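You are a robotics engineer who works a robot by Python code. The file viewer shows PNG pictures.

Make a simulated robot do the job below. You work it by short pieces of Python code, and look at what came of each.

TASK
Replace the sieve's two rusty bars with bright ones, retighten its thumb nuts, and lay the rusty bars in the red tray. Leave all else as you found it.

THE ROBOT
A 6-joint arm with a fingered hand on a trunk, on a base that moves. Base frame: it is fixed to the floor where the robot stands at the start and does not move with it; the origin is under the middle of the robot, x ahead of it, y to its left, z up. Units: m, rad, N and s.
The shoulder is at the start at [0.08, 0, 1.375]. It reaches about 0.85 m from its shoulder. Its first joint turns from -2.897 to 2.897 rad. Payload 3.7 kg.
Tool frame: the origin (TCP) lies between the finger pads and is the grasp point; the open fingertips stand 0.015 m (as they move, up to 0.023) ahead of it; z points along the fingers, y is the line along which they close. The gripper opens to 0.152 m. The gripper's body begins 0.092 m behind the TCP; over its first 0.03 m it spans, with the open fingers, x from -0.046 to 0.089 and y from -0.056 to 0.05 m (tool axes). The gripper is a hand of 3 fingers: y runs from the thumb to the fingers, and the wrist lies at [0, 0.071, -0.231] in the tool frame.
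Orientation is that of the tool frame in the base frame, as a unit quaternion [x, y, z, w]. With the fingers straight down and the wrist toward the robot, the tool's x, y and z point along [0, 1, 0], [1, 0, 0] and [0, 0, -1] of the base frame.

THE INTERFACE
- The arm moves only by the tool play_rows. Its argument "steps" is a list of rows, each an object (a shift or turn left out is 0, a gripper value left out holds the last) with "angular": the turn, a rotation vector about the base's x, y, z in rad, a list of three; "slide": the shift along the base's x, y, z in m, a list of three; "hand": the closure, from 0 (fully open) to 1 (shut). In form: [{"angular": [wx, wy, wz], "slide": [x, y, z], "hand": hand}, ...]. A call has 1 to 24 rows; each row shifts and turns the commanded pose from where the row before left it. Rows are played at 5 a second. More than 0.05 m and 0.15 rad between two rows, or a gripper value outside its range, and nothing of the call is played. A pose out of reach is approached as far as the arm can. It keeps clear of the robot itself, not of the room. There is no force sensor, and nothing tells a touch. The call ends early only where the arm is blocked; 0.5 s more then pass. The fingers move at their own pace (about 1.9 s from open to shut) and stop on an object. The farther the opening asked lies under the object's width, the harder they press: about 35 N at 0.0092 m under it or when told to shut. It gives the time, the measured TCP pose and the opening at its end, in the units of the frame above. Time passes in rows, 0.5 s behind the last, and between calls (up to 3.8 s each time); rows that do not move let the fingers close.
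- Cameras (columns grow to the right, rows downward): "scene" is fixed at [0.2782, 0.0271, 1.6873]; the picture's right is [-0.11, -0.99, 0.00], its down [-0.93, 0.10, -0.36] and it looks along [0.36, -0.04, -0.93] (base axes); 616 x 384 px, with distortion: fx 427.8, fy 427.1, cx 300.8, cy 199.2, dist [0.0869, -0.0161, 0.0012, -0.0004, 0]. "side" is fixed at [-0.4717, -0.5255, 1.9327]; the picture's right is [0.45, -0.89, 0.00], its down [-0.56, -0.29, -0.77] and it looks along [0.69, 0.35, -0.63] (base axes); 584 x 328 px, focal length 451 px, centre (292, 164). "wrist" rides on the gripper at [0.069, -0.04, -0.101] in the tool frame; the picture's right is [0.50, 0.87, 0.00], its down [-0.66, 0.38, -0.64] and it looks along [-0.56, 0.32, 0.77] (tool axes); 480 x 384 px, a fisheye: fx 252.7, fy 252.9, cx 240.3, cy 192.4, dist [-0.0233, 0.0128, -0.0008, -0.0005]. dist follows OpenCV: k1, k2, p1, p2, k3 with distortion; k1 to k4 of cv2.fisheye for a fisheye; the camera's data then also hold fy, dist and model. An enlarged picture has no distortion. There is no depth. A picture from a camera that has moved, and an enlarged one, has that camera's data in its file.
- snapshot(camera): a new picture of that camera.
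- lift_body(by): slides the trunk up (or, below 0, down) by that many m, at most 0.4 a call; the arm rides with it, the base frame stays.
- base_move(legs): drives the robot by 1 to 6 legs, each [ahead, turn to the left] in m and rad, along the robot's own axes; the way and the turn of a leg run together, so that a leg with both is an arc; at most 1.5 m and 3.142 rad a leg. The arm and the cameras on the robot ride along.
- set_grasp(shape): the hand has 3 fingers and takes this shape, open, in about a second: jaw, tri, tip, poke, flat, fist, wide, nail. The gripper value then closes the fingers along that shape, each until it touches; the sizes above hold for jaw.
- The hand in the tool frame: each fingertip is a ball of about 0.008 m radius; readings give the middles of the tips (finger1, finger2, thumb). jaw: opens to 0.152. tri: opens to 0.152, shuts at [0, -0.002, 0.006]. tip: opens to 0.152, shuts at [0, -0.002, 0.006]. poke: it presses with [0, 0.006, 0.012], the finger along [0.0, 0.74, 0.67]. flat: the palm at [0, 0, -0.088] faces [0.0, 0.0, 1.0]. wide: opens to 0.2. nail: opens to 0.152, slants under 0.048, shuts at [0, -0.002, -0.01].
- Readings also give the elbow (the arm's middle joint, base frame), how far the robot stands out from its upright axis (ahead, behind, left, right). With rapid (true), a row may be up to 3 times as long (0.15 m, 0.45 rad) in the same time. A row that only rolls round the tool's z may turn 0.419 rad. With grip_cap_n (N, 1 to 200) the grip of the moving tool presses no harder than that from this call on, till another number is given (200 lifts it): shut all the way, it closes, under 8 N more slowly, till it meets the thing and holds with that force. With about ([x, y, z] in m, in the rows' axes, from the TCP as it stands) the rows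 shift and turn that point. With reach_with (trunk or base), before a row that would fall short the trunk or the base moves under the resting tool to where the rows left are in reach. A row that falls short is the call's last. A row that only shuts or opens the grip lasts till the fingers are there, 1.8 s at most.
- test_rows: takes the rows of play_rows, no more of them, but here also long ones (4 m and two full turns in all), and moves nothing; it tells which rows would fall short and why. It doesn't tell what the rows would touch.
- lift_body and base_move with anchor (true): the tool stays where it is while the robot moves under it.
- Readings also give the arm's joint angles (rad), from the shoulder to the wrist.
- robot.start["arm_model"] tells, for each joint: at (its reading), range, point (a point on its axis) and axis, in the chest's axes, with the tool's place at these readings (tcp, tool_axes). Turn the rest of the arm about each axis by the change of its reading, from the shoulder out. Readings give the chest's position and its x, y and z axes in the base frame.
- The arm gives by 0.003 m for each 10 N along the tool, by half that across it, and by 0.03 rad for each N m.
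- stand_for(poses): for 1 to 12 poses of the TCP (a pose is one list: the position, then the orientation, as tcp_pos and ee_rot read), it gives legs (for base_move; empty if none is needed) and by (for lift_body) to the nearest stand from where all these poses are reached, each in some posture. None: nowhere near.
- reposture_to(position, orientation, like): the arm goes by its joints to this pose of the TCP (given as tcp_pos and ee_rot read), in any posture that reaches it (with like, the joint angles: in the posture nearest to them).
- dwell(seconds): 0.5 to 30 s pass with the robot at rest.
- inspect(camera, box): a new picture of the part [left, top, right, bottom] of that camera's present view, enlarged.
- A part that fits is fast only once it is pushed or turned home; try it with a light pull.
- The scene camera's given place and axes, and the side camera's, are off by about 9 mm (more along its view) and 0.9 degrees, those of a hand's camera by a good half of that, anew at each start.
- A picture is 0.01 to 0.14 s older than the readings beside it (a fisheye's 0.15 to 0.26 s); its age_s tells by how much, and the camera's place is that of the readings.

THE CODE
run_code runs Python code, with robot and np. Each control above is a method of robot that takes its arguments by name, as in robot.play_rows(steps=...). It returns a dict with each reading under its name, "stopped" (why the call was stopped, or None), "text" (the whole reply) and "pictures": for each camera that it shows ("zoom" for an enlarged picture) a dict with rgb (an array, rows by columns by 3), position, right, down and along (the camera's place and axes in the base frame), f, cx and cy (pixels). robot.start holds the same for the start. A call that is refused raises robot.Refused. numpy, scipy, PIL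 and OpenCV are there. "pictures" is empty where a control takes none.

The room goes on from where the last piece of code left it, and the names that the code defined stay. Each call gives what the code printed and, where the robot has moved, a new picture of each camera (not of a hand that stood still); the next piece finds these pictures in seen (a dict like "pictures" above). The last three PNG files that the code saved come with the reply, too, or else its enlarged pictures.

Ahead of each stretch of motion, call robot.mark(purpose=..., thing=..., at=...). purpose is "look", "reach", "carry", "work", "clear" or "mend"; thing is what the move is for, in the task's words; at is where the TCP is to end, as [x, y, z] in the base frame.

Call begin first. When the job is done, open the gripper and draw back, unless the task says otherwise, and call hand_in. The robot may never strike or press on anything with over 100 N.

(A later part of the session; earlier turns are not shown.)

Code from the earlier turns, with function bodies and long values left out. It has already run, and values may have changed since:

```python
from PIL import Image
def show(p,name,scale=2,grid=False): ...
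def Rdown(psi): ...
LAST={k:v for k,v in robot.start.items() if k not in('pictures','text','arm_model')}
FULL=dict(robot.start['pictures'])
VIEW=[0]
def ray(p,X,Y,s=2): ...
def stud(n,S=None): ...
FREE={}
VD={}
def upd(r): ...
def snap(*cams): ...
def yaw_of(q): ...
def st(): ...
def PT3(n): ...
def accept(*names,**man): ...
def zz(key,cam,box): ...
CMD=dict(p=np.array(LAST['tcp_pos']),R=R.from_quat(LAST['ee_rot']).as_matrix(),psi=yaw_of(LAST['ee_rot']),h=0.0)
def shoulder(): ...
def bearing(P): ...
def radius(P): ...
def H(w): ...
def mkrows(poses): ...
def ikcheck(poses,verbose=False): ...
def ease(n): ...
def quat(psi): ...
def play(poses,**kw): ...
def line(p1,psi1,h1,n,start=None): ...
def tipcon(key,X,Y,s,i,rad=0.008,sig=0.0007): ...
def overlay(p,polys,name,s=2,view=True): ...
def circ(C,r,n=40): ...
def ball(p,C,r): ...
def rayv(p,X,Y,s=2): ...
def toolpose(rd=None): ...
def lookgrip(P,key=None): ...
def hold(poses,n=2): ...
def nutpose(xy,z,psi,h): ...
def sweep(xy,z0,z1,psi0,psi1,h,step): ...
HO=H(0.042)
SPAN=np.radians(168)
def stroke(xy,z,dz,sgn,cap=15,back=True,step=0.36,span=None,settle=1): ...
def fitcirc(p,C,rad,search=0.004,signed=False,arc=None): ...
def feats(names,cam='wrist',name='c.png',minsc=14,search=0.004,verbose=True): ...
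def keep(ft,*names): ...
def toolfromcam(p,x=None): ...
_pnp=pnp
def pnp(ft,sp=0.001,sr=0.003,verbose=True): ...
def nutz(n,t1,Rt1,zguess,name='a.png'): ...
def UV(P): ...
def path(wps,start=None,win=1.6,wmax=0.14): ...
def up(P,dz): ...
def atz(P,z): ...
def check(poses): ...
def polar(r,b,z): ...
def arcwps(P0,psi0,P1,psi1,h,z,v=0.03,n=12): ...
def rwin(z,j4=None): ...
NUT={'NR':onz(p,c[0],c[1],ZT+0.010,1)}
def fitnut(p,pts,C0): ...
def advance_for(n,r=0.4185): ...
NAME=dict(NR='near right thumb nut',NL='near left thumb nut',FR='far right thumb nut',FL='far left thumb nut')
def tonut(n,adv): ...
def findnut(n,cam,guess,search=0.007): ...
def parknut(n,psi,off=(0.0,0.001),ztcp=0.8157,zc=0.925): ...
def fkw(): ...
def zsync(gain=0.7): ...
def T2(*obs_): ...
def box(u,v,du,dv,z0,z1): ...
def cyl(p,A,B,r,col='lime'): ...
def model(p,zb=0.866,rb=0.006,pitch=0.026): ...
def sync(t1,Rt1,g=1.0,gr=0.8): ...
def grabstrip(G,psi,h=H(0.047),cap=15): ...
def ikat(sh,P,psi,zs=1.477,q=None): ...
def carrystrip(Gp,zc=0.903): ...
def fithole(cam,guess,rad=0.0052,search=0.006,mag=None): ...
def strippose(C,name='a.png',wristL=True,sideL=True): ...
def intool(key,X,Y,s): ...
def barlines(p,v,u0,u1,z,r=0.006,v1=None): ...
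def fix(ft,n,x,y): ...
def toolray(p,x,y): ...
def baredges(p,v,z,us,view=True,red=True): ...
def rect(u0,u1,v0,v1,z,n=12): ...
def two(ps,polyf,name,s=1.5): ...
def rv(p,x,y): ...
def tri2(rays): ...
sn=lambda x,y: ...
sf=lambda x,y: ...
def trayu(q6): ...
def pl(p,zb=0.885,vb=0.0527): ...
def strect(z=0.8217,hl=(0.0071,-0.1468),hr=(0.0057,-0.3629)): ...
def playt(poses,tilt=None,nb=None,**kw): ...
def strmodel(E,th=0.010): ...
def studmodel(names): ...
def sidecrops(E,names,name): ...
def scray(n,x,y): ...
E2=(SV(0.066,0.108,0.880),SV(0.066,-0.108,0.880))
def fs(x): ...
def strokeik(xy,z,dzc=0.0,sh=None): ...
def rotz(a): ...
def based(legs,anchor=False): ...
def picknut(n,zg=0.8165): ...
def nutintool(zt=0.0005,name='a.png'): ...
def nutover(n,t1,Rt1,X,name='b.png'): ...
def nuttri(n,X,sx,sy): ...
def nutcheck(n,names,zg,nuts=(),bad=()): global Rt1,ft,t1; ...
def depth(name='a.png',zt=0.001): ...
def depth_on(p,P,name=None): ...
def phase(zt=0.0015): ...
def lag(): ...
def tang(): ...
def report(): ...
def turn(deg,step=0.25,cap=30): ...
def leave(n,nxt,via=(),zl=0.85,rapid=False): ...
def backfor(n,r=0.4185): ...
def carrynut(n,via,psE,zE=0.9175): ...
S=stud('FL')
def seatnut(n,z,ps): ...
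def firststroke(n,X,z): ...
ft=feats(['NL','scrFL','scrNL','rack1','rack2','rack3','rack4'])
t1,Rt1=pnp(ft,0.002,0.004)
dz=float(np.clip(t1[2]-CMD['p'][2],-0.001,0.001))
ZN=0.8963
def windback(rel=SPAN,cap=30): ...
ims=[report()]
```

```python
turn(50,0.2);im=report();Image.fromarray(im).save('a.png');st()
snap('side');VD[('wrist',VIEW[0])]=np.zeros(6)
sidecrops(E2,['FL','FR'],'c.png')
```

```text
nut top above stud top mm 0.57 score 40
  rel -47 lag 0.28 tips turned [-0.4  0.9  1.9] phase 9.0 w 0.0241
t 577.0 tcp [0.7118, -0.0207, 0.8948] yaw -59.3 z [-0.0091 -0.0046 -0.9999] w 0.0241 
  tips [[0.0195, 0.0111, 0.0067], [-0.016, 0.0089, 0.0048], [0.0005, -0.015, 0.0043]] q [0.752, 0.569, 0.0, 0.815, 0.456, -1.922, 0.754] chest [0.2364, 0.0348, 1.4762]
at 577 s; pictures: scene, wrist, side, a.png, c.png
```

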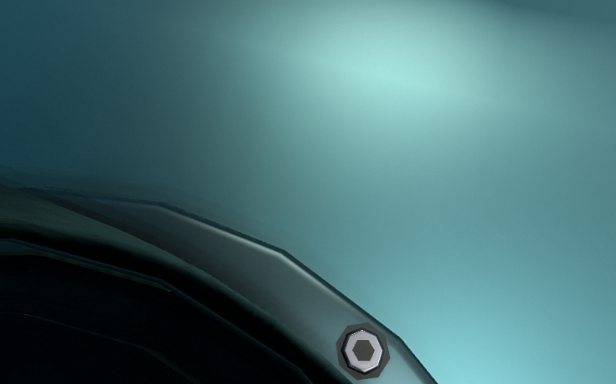

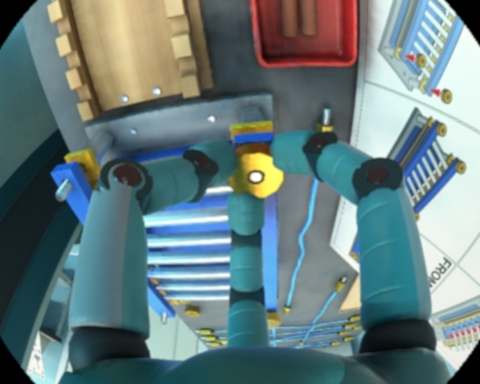

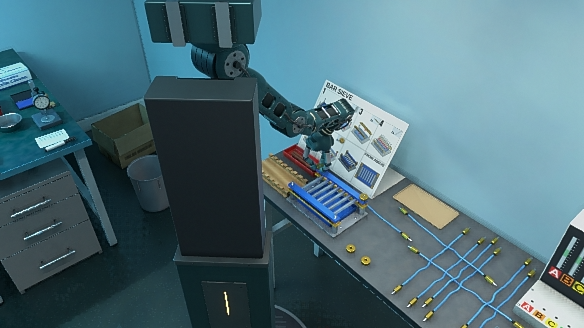

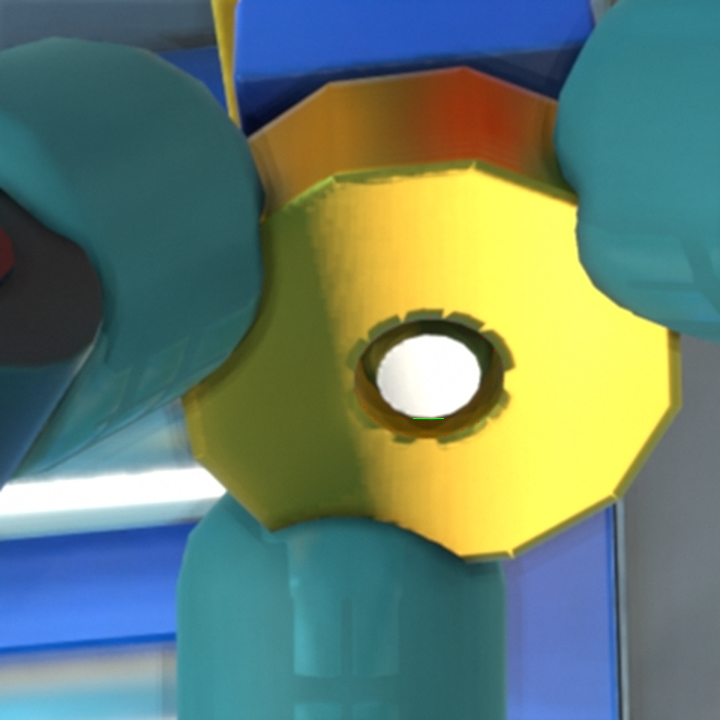

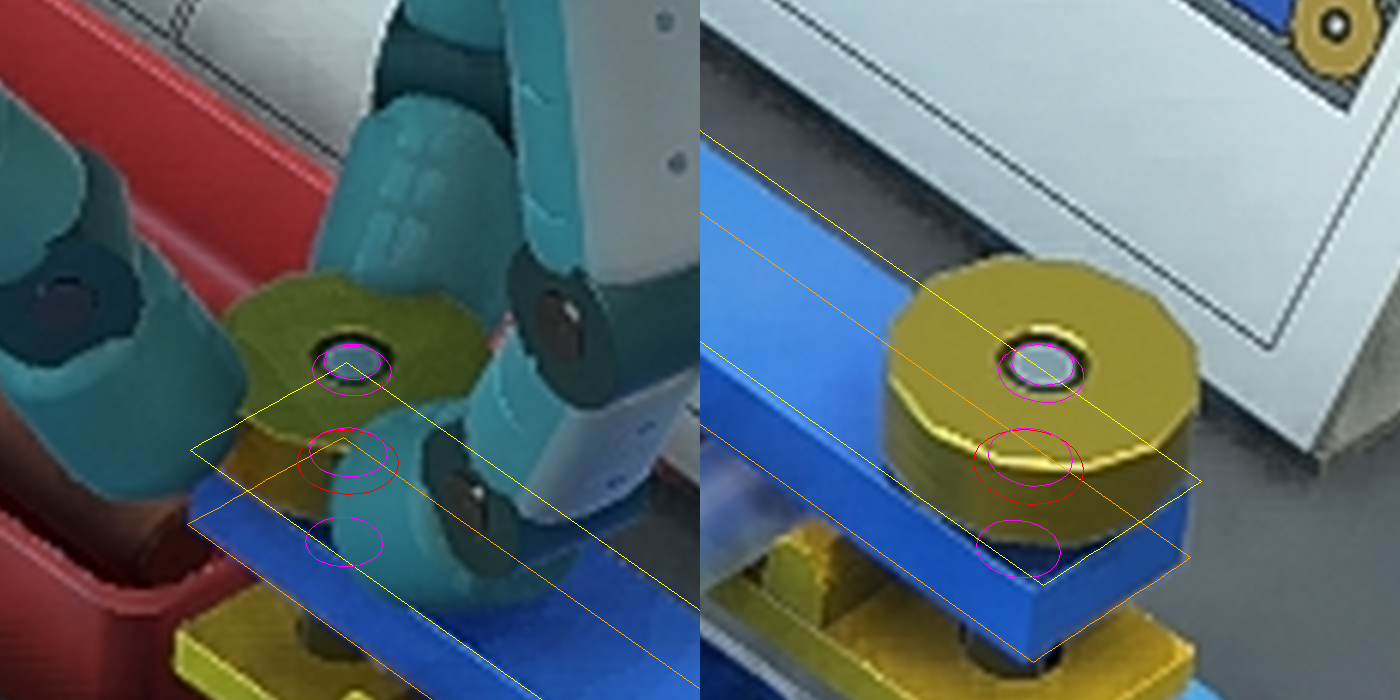

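```python
def wphase(): return round(float((np.degrees(yaw_of(LAST['ee_rot']))-phase())%30),1)
print('world phase',wphase())
turn(20,0.12,cap=40);im=report();Image.fromarray(im).save('a.png');st();print('world phase',wphase())
```

```text
world phase 21.7
nut top above stud top mm 0.8 score 32
  rel -67 lag 0.79 tips turned [-0.6 -2.5  1.9] phase 4.0 w 0.0241
t 578.7 tcp [0.713, -0.0192, 0.8938] yaw -78.8 z [-0.0141  0.0006 -0.9999] w 0.0241 
  tips [[0.0199, 0.0112, 0.0066], [-0.0149, 0.0095, 0.0042], [0.0005, -0.015, 0.0043]] q [0.787, 0.494, 0.0, 0.948, 0.597, -1.82, 1.061] chest [0.2367, 0.0347, 1.4751]
world phase 7.2
at 579 s; pictures: scene, wrist, side, a.png
```

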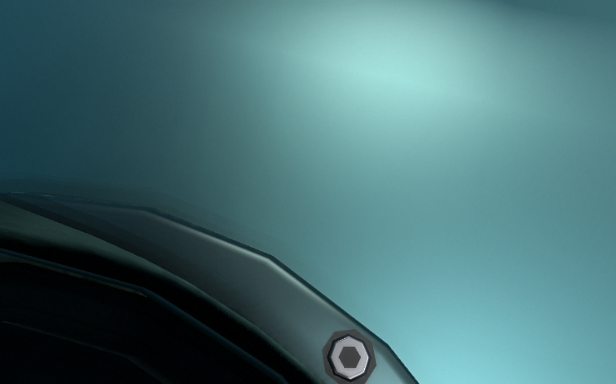

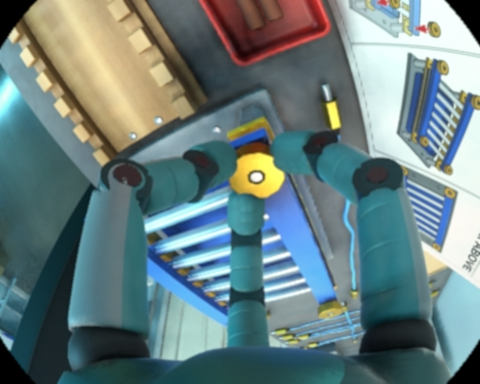

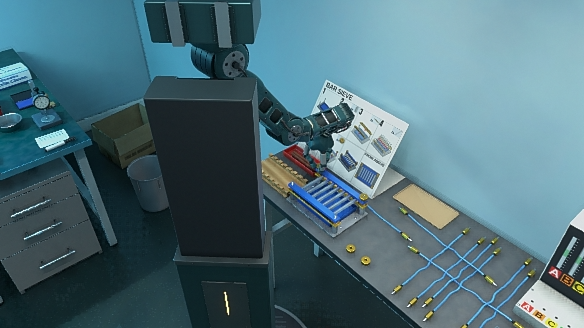

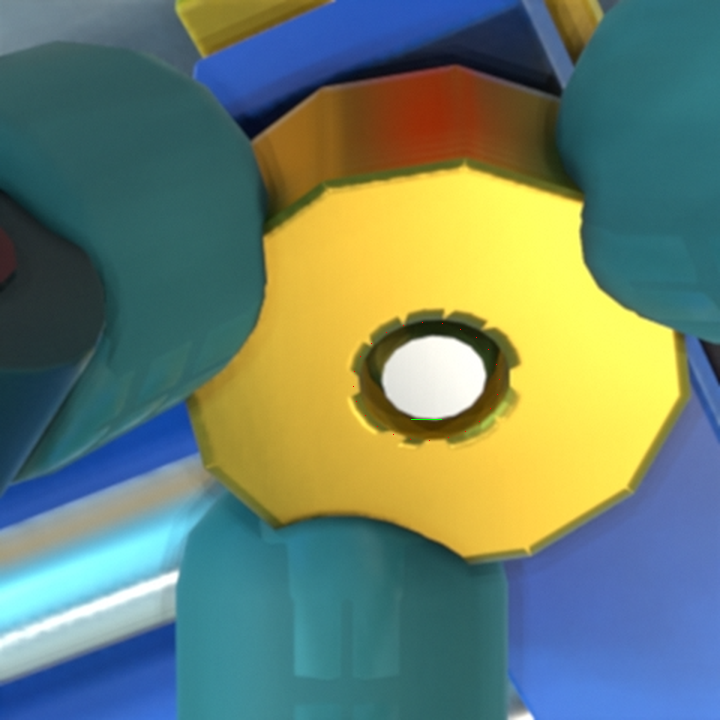

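```python
turn(15,0.12,cap=40);im=report();Image.fromarray(im).save('a.png');st();print('world phase',wphase())
snap('side');VD[('wrist',VIEW[0])]=np.zeros(6)
sidecrops(E2,['FL','FR'],'c.png')
```

```text
nut top above stud top mm 1.34 score 31
  rel -82 lag 1.1 tips turned [-0.6 -2.5  1.2] phase 0.0 w 0.0242
t 580.2 tcp [0.7133, -0.0177, 0.893] yaw -93.4 z [-0.01    0.0003 -1.    ] w 0.0242 
  tips [[0.0199, 0.0112, 0.0066], [-0.0149, 0.0095, 0.0042], [0.0003, -0.0144, 0.0034]] q [0.799, 0.424, 0.0, 1.072, 0.663, -1.717, 1.288] chest [0.2375, 0.0347, 1.4761]
world phase 26.6
at 580 s; pictures: scene, wrist, side, a.png, c.png
```

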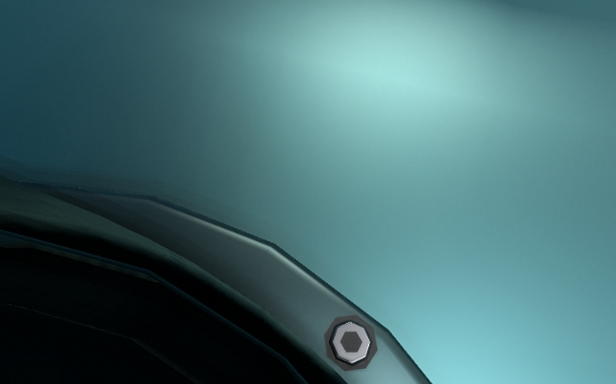

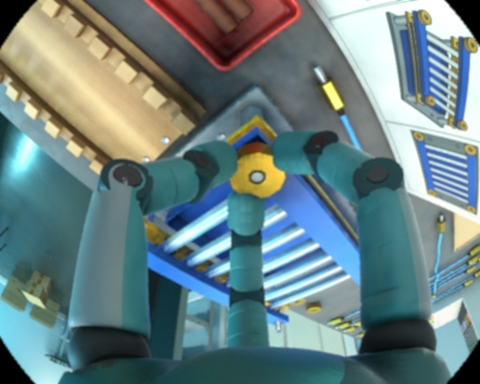

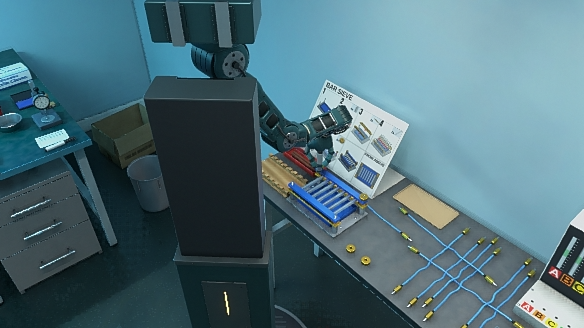

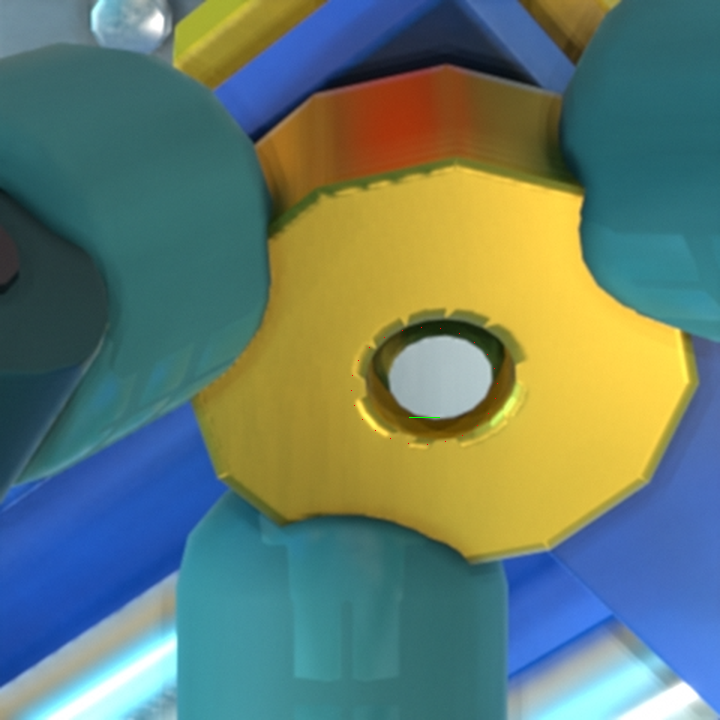

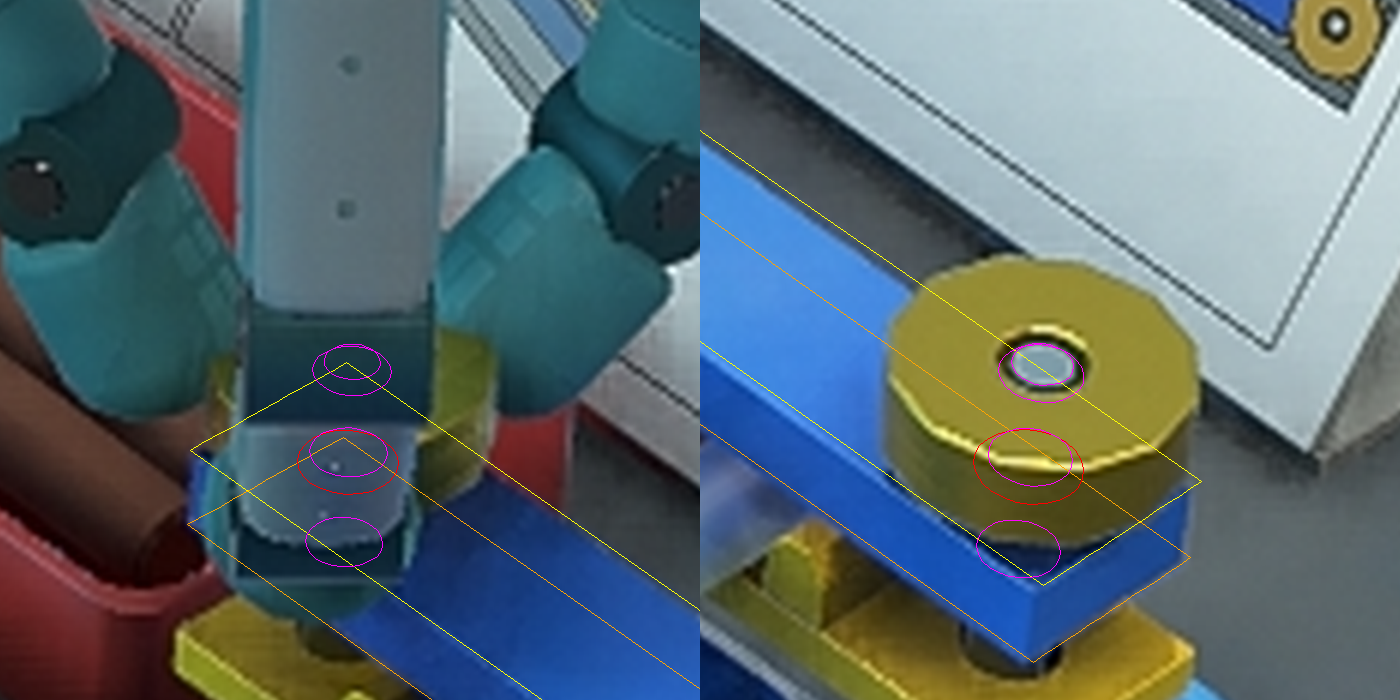

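```python
def hop(n,nxt,rel=np.radians(160),zl=0.916):
    P0=CMD['p'].copy();ps0=CMD['psi'];E=atz(stud(nxt),zl);ps=bearing(E)+rel
    robot.mark(purpose='clear',thing=NAME[n],at=[float(x) for x in atz(P0,0.922)])
    p1=[(P0,ps0,HO)]
    A0=atz(P0,0.916)
    W=[(A0,ps0,HO,0.012)]+arcwps(A0,ps0,atz(E,0.922),ps,HO,0.922,n=12)+[(nutpose(E,zl,ps,HO)[0],ps,HO,0.006)]
    p2=path(W,start=p1[0],win=1.8,wmax=0.24)
    print(len(p2),[np.round(UV(P),3).tolist() for P,_,_ in p2]);check(p1+p2)
    play(p1+p2[:2],grip_cap_n=10,rapid=True)
    robot.mark(purpose='reach',thing=NAME[nxt],at=[float(x) for x in atz(E,ZN)])
    play(hold(p2[2:],1),grip_cap_n=10,rapid=True);st()
hop('FL','FR')
snap('wrist','side');show(FULL['wrist'],'b.png',2)
ft=feats(['FR','NR','FL','scrFR','scrNR'])
VD[('wrist',VIEW[0])]=np.zeros(6);sidecrops(E2,['FL','FR'],'a.png')
```

```text
20 [[0.066, 0.109, 0.9], [0.066, 0.108, 0.909], [0.073, 0.102, 0.918], [0.084, 0.091, 0.921], [0.091, 0.077, 0.922], [0.093, 0.063, 0.922], [0.094, 0.048, 0.922], [0.094, 0.034, 0.922], [0.094, 0.019, 0.922], [0.093, 0.005, 0.922], [0.091, -0.009, 0.922], [0.086, -0.023, 0.922], [0.081, -0.037, 0.922], [0.078, -0.051, 0.922], [0.075, -0.065, 0.922], [0.072, -0.079, 0.922], [0.07, -0.093, 0.922], [0.067, -0.104, 0.921], [0.066, -0.108, 0.918], [0.066, -0.108, 0.916]]
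t 586.0 tcp [0.6329, -0.221, 0.9151] yaw 118.2 z [ 0.0019  0.0005 -1.    ] w 0.0423 
  tips [[0.0248, 0.0155, 0.0052], [-0.026, 0.0152, 0.0064], [0.0002, -0.0305, 0.0055]] q [1.094, 0.206, 0.0, 1.485, -0.3, -1.056, -2.667] chest [0.2379, 0.0346, 1.4761]
at 586 s; pictures: scene, wrist, side, b.png, c.png, a.png
```

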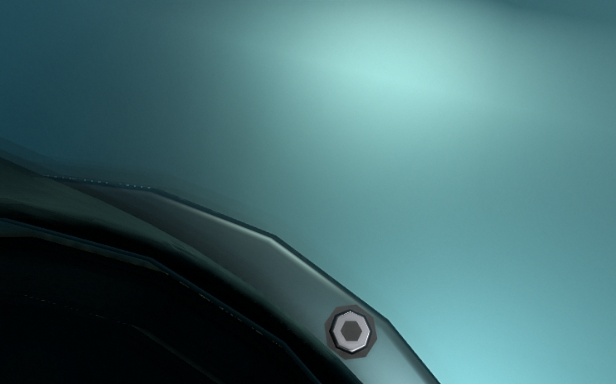

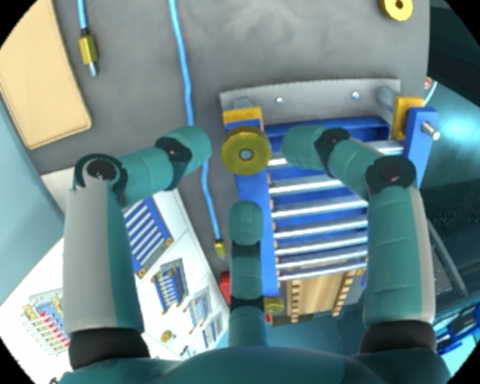

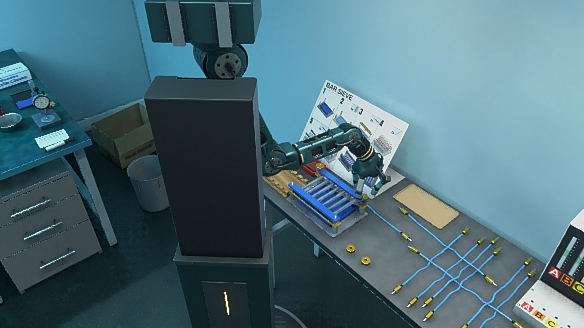

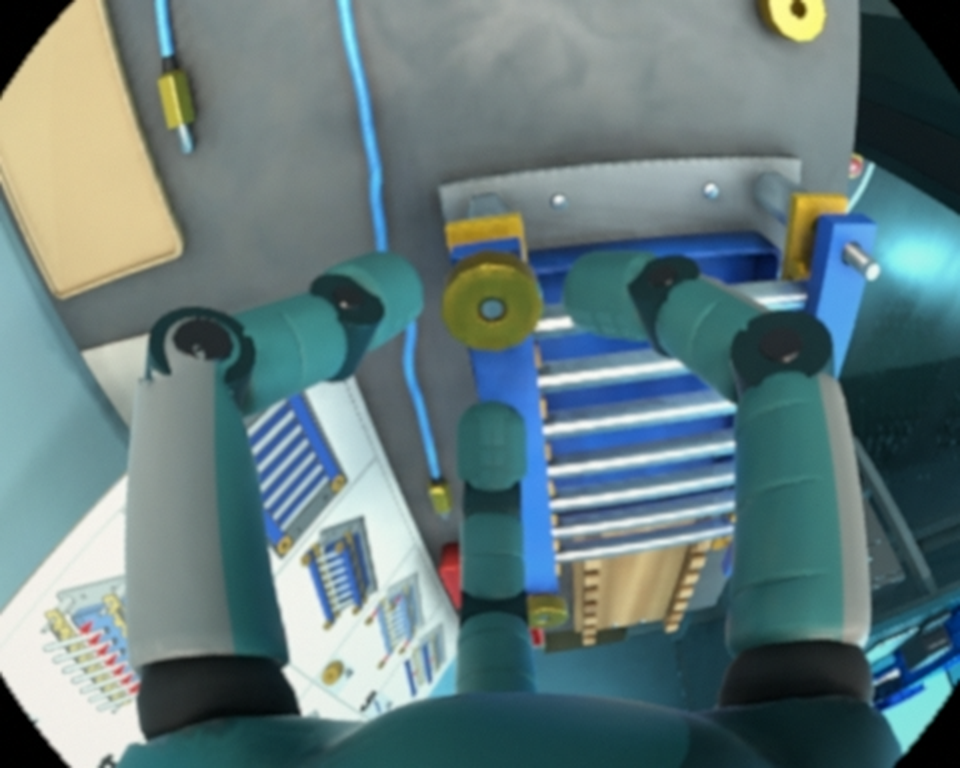

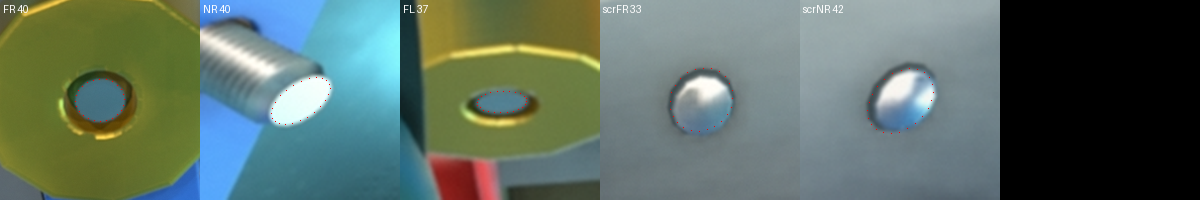

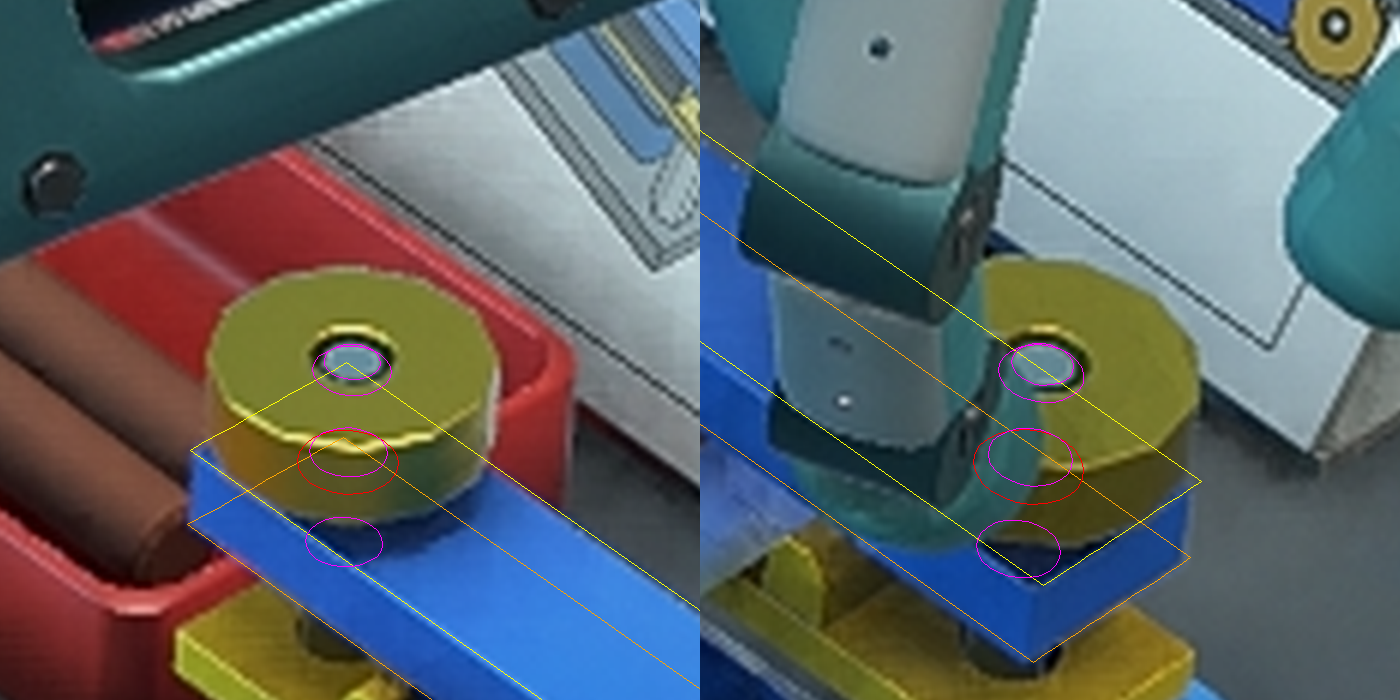

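```python
t1,Rt1=pnp(ft,0.002,0.004);sync(t1,Rt1,0.9,0.5)
S=stud('FR');ZN=0.8958;ps=CMD['psi'];G=nutpose(S,ZN,ps,HO)[0]
poses=path([(G,ps,HO,0.008)],win=1.2);poses+=[(G,ps,1.0)]
check(poses);play(poses,grip_cap_n=40)
robot.mark(purpose='work',thing=NAME['FR'],at=[float(x) for x in G])
ims=[report()];print('world phase',wphase())
turn(45,0.16,cap=40);ims.append(report());st();print('world phase',wphase())
Image.fromarray(np.hstack(ims)).save('a.png')
```

```text
pnp tcp [ 0.6352 -0.2202  0.915 ] cam-only [ 0.6347 -0.2208  0.9159] cmd [ 0.6352 -0.2217  0.916 ] z [-0.0005 -0.     -1.    ] yaw 118.18 ['FR', 'NR', 'FL', 'scrFR', 'scrNR']
sync rot mrad [-0.037   0.5408 -2.3463]
nut top above stud top mm 0.8 score 36
  rel 160 lag -0.07 tips turned [-0.9 -0.7  0.6] phase 24.5 w 0.0233
world phase 3.7
nut top above stud top mm 0.64 score 37
  rel 115 lag 0.25 tips turned [-1.  -1.3 -0.7] phase 11.0 w 0.0243
t 590.4 tcp [0.6349, -0.2241, 0.8946] yaw 73.6 z [ 0.0079 -0.0011 -1.    ] w 0.0243 
  tips [[0.0182, 0.0101, 0.0061], [-0.0156, 0.0095, 0.0045], [-0.0002, -0.0161, 0.0047]] q [1.009, 0.34, 0.0, 1.211, -0.677, -1.365, -1.782] chest [0.2382, 0.0339, 1.4756]
world phase 2.6
at 590 s; pictures: scene, wrist, side, a.png
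```

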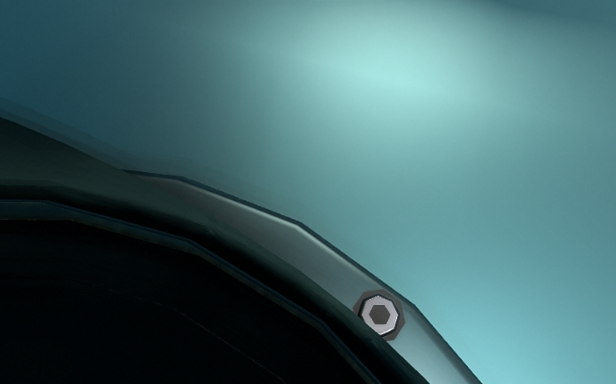

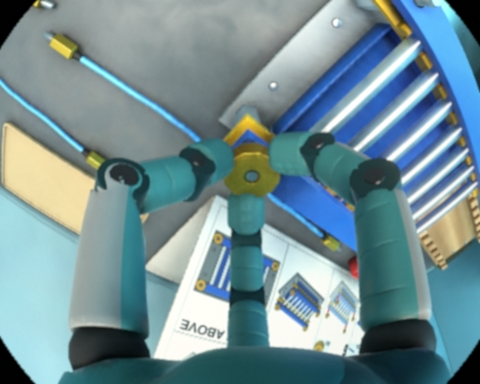

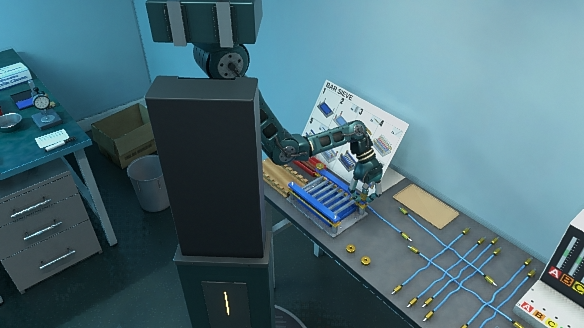

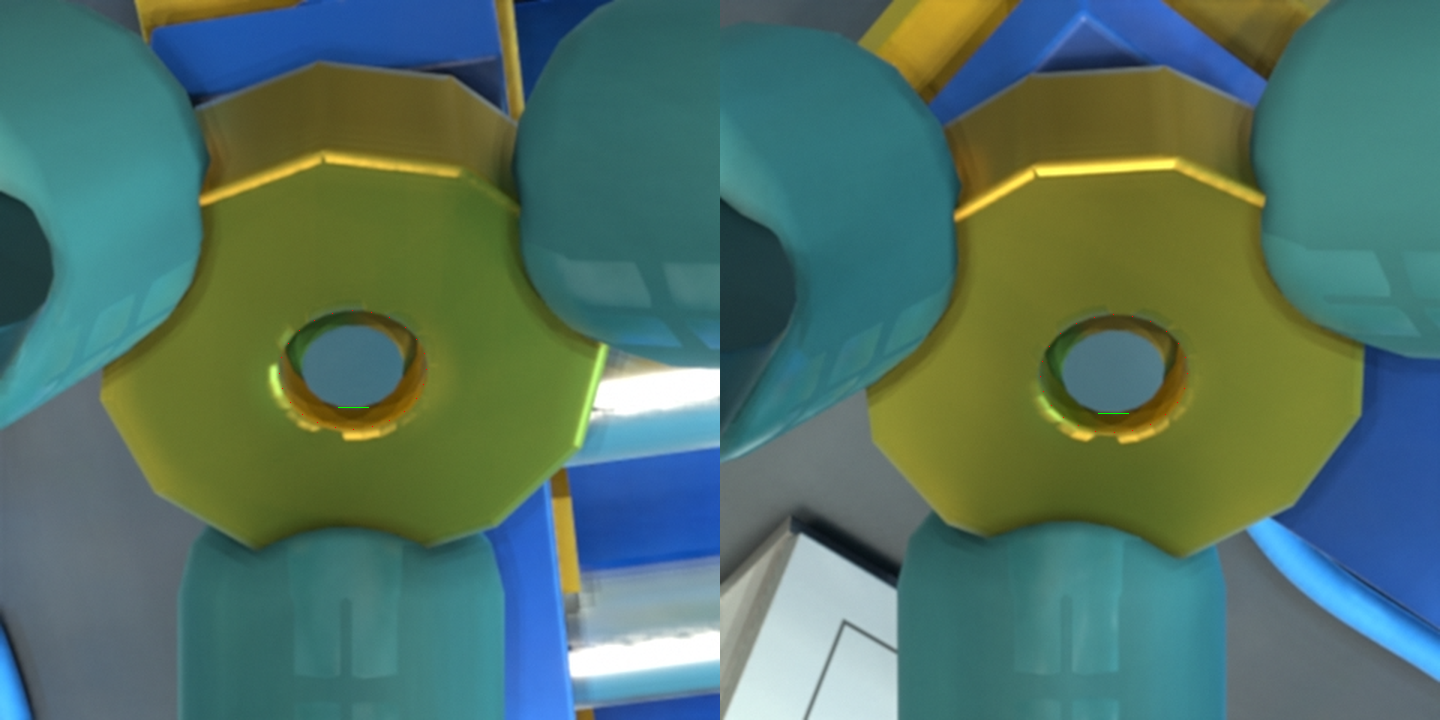

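```python
import inspect as I
print(lag(),wphase())
turn(30,0.12,cap=40); im=report(); Image.fromarray(im).save('a.png'); print(wphase())
```

```text
0.25 2.6
nut top above stud top mm 0.54 score 39
  rel 85 lag 0.53 tips turned [ 1.1 -1.3 -0.7] phase 9.0 w 0.0243
4.8
at 592 s; pictures: scene, wrist, side, a.png
```

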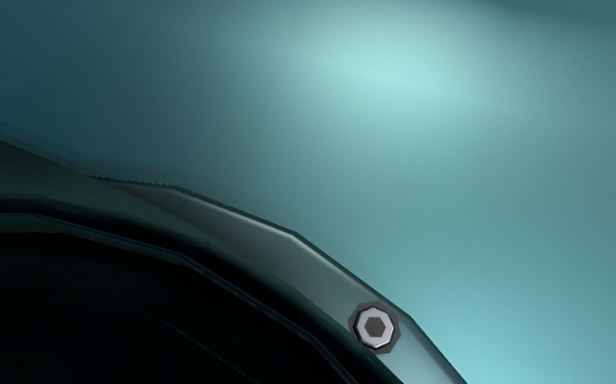

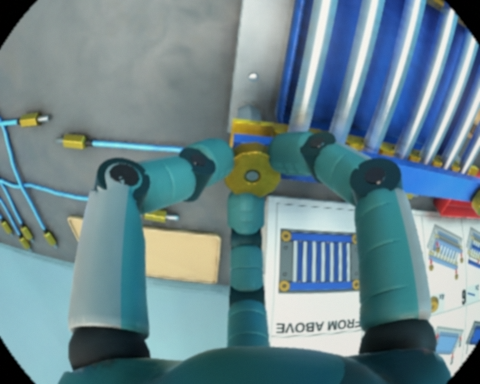

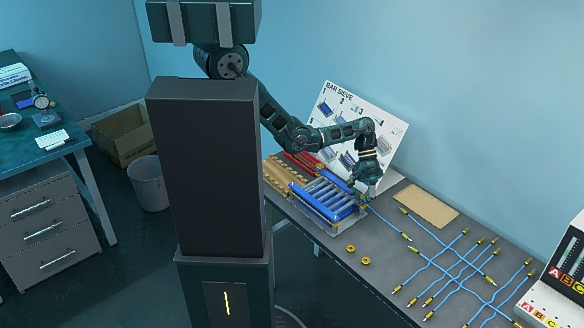

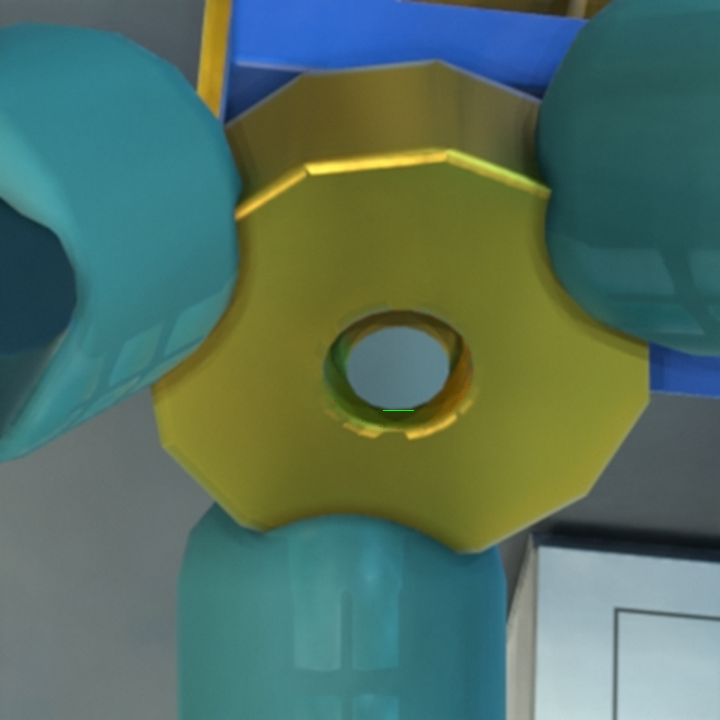

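```python
turn(20,0.1,cap=40); im=report(); Image.fromarray(im).save('a.png'); print(wphase())
```

```text
nut top above stud top mm 0.47 score 43
  rel 65 lag 0.68 tips turned [ 1.1 -1.3 -0.7] phase 6.0 w 0.0243
18.0
at 594 s; pictures: scene, wrist, side, a.png
```

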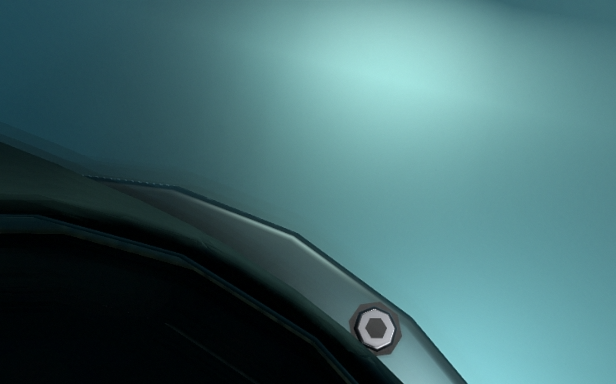

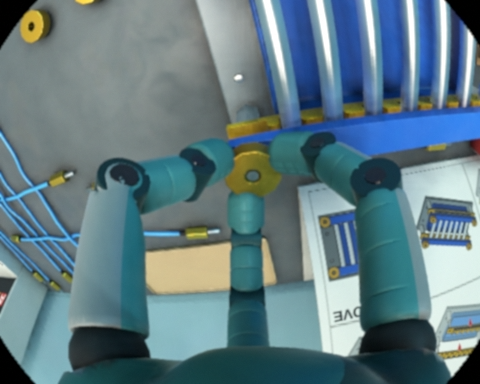

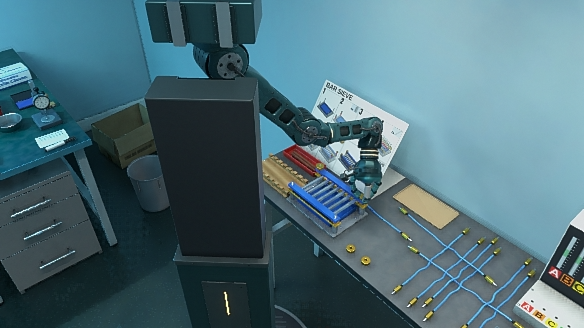

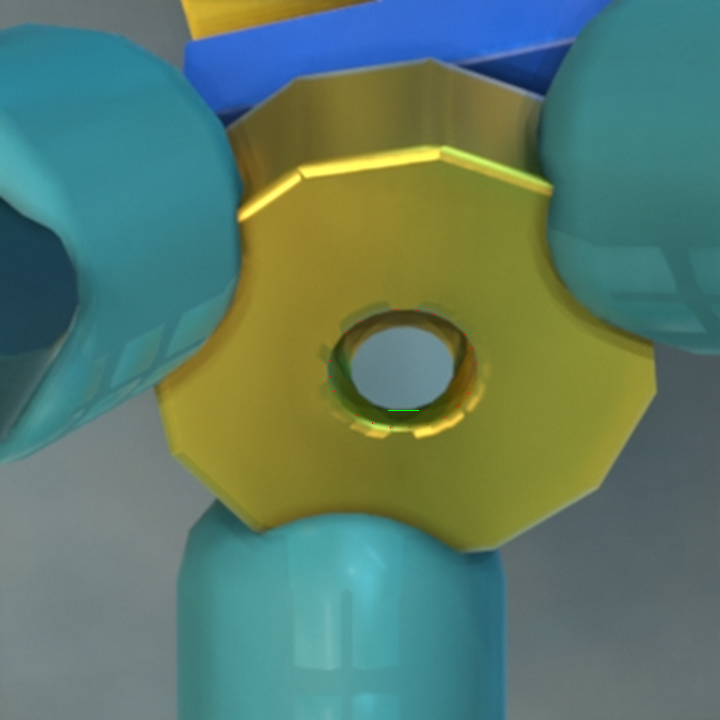

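```python
poses=sweep(S[:2],ZN,ZN,CMD['psi'],CMD['psi']-np.radians(15),1.0,0.1);print(ikcheck(poses,True))
turn(15,0.1,cap=40); im=report(); Image.fromarray(im).save('a.png'); print(wphase())
```

```text
0 [ 0.6345 -0.2215  0.8958] 21 [ 1.0197  0.6001  0.      0.7637 -0.5665 -1.7781 -0.9541] 0.0 
1 [ 0.6345 -0.2214  0.8958] 16 [ 1.0276  0.6276  0.      0.7111 -0.5317 -1.7972 -0.873 ] 0.0 
2 [ 0.6345 -0.2214  0.8958] 11 [ 1.0362  0.656   0.      0.6559 -0.4936 -1.8111 -0.7911] 0.0 
3 [ 0.6345 -0.2214  0.8958] 8 [ 1.0407  0.6706  0.      0.6271 -0.4733 -1.816  -0.7499] 0.0 
0
nut top above stud top mm 0.43 score 41
  rel 50 lag 0.86 tips turned [ 1.1 -1.3 -0.7] phase 4.0 w 0.0243
5.2
at 595 s; pictures: scene, wrist, side, a.png
```

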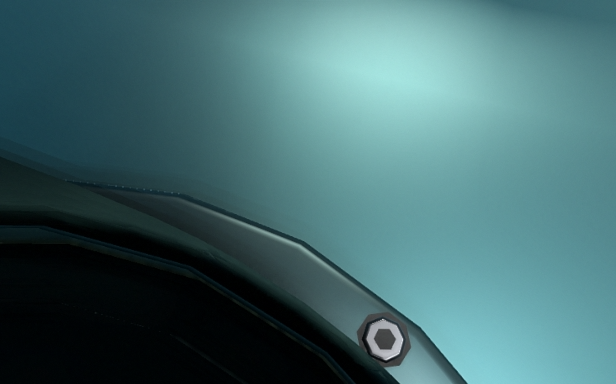

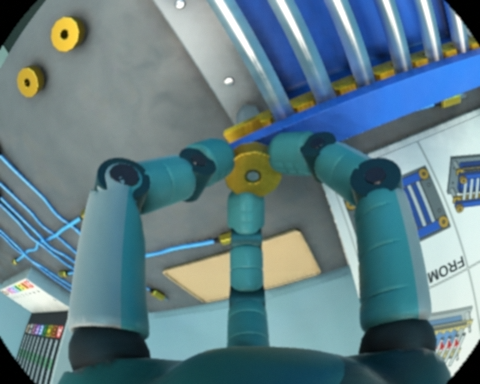

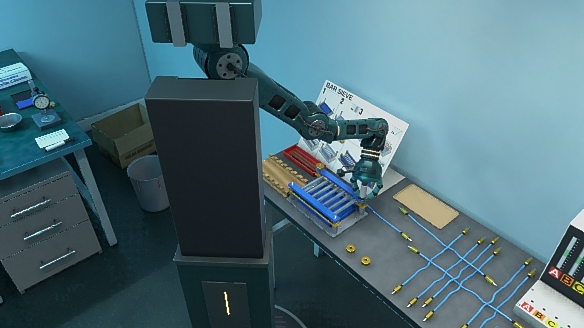

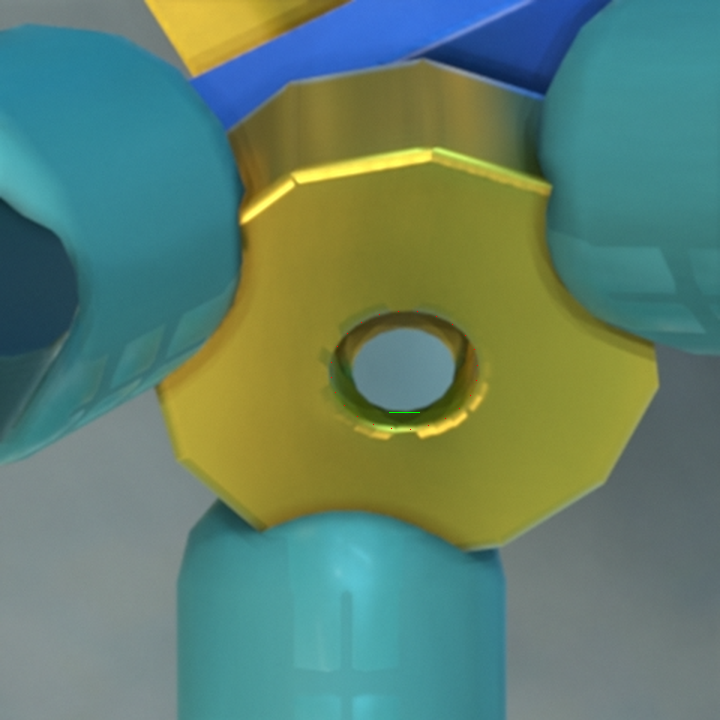

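```python
s_,b_=backfor('NL');print(s_,np.degrees(b_))
P0=CMD['p'].copy();ps0=CMD['psi']
robot.mark(purpose='clear',thing=NAME['FR'],at=[float(x) for x in atz(P0,0.925)])
p1=[(P0,ps0,HO)]
p2=path([(atz(P0,0.905),ps0+np.radians(8),HO,0.008),(atz(P0,0.925),ps0+np.radians(30),HO,0.01)],start=p1[0],win=1.5)
check(p1+p2);play(p1+p2,grip_cap_n=10)
robot.mark(purpose='reach',thing=NAME['NL'],at=[float(x) for x in atz(NUT['NL'],0.8165)])
based([[-float(s_),0]]);st();print(CMD['p'],np.degrees(CMD['psi']))
```

```text
0.1452559796229106 3.0156418107130327
base [0.2353 0.0358 0.43  ] -> [ 0.1017 -0.0284  0.426 ]
t 600.0 tcp [0.4963, -0.2867, 0.9259] yaw 37.8 z [ 0.  0. -1.] w 0.0432 
  tips [[0.0244, 0.0143, 0.0057], [-0.0263, 0.0147, 0.0065], [0.0003, -0.0288, 0.0065]] q [1.005, 0.485, 0.0, 1.086, -0.674, -1.778, -1.314] chest [0.1001, -0.0278, 1.4753]
[ 0.4999 -0.2871  0.925 ] 38.08092283094453
at 600 s; pictures: scene, wrist, side
```

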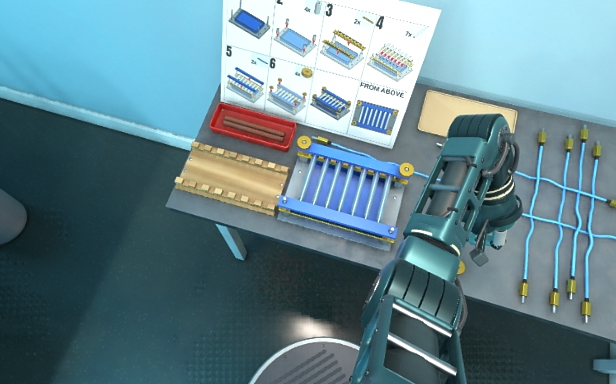

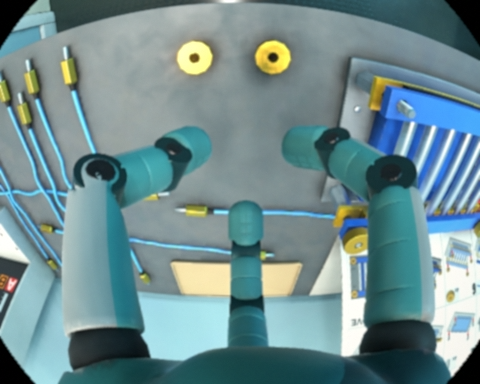

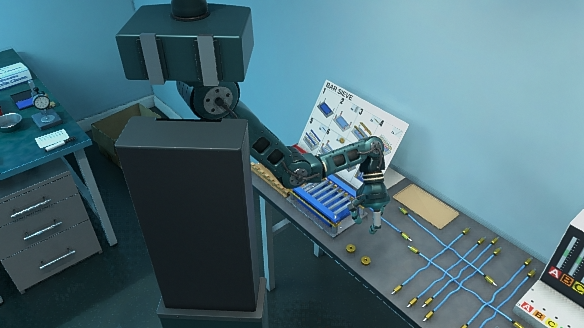

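```python
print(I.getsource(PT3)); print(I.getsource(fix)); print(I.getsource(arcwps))
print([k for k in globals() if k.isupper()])
snap('wrist')
print(NUT)
```

```text
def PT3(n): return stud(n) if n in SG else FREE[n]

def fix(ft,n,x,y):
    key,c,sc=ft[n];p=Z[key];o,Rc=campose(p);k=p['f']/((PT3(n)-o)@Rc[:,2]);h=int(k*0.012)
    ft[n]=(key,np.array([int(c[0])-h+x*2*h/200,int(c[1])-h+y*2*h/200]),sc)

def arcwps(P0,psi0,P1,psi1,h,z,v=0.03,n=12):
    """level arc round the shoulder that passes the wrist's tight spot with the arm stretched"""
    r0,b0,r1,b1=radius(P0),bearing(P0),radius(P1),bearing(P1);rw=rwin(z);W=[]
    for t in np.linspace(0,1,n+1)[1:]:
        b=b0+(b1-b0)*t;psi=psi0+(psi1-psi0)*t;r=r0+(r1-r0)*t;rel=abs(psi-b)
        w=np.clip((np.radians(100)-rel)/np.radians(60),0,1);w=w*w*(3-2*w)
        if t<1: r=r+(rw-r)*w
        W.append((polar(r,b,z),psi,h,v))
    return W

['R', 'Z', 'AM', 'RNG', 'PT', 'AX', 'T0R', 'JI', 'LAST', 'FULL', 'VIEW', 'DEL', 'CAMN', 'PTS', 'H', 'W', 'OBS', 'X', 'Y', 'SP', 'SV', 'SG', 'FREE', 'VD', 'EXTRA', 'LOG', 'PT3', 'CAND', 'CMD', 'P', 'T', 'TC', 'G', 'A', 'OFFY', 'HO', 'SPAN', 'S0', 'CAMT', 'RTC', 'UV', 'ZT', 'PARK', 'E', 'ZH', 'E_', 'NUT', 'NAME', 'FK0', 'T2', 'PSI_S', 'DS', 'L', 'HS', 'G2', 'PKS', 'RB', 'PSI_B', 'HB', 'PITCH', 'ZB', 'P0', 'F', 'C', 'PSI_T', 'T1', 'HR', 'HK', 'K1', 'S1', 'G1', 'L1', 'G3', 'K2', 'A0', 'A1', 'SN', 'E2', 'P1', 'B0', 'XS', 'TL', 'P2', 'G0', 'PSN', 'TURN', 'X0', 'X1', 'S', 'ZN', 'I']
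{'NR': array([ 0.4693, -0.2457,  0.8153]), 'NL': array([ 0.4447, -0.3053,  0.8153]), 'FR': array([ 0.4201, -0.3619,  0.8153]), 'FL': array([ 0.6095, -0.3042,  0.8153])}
at 600 s; pictures: none, as the robot has not moved
```

```python
print(list(FREE))
VD[('wrist',VIEW[0])]=np.zeros(6)
ft=feats(['NR']+[k for k in FREE if not k.startswith('nut')])
ims=[]
for n in ('NL','NR'):
    key,c,im=findnut(n,'wrist',NUT[n]);ims.append(im);ft['nut'+n]=(key,c,50)
Image.fromarray(np.hstack(ims)).save('b.png')
print({k:v[2] for k,v in ft.items()})
```

```text
['scrFL', 'scrFR', 'rack1', 'rack2', 'rack3', 'rack4', 'tcorner', 'sheetTR', 'sn1', 'sn3', 'sn4', 'scrNR', 'scrNL', 'nutNR', 'nutNL', 'nutFR', 'nutFL', 'holeFL']
{'scrFL': 37.116546630859375, 'sn1': 17.54728889465332, 'sn3': 40.799713134765625, 'sn4': 39.75655746459961, 'scrNR': 33.78644561767578, 'nutNL': 50, 'nutNR': 50}
at 600 s; pictures: c.png, b.png
```

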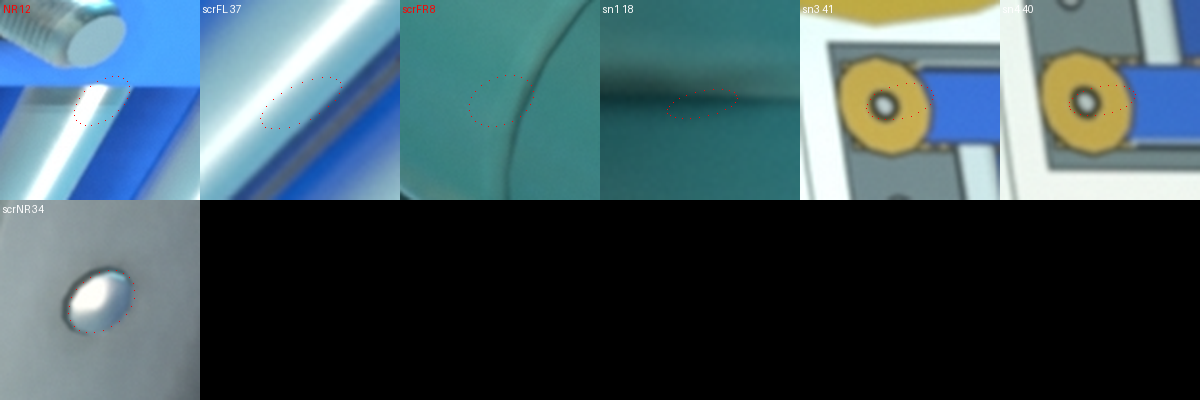

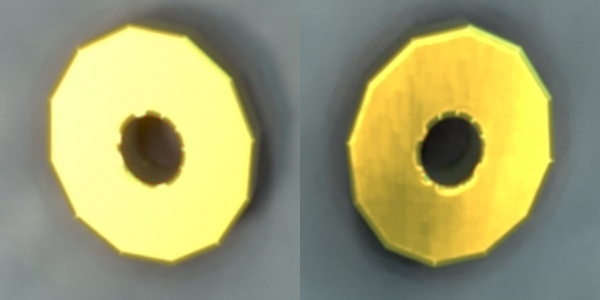

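```python
f2=feats(['NR'],minsc=0,name=None);ft['NR']=f2['NR'];fix(ft,'NR',97,41)
fix(ft,'sn3',84,105);fix(ft,'sn4',85,101)
for k in ('scrFL','sn1'): ft.pop(k)
t1,Rt1=pnp(ft,0.004,0.005)
_pnp(ft,0.004,0.005,True)
```

```text
pnp tcp [ 0.5006 -0.2839  0.9241] cam-only [ 0.4965 -0.2844  0.9256] cmd [ 0.4999 -0.2871  0.925 ] z [ 0.0017  0.0011 -1.    ] yaw 38.01 ['sn3', 'sn4', 'scrNR', 'nutNL', 'nutNR', 'NR']
pnp tcp [ 0.5004 -0.2862  0.9243] read [ 0.4963 -0.2867  0.9259] cmd [ 0.4999 -0.2871  0.925 ] z [ 0.0007  0.0019 -1.    ] yaw 37.86 res {'sn3': 0.3, 'sn4': 1.1, 'scrNR': 1.5, 'nutNL': 1.1, 'nutNR': 0.8, 'NR': 1.5}
at 600 s; pictures: 1107_zoom.png
```

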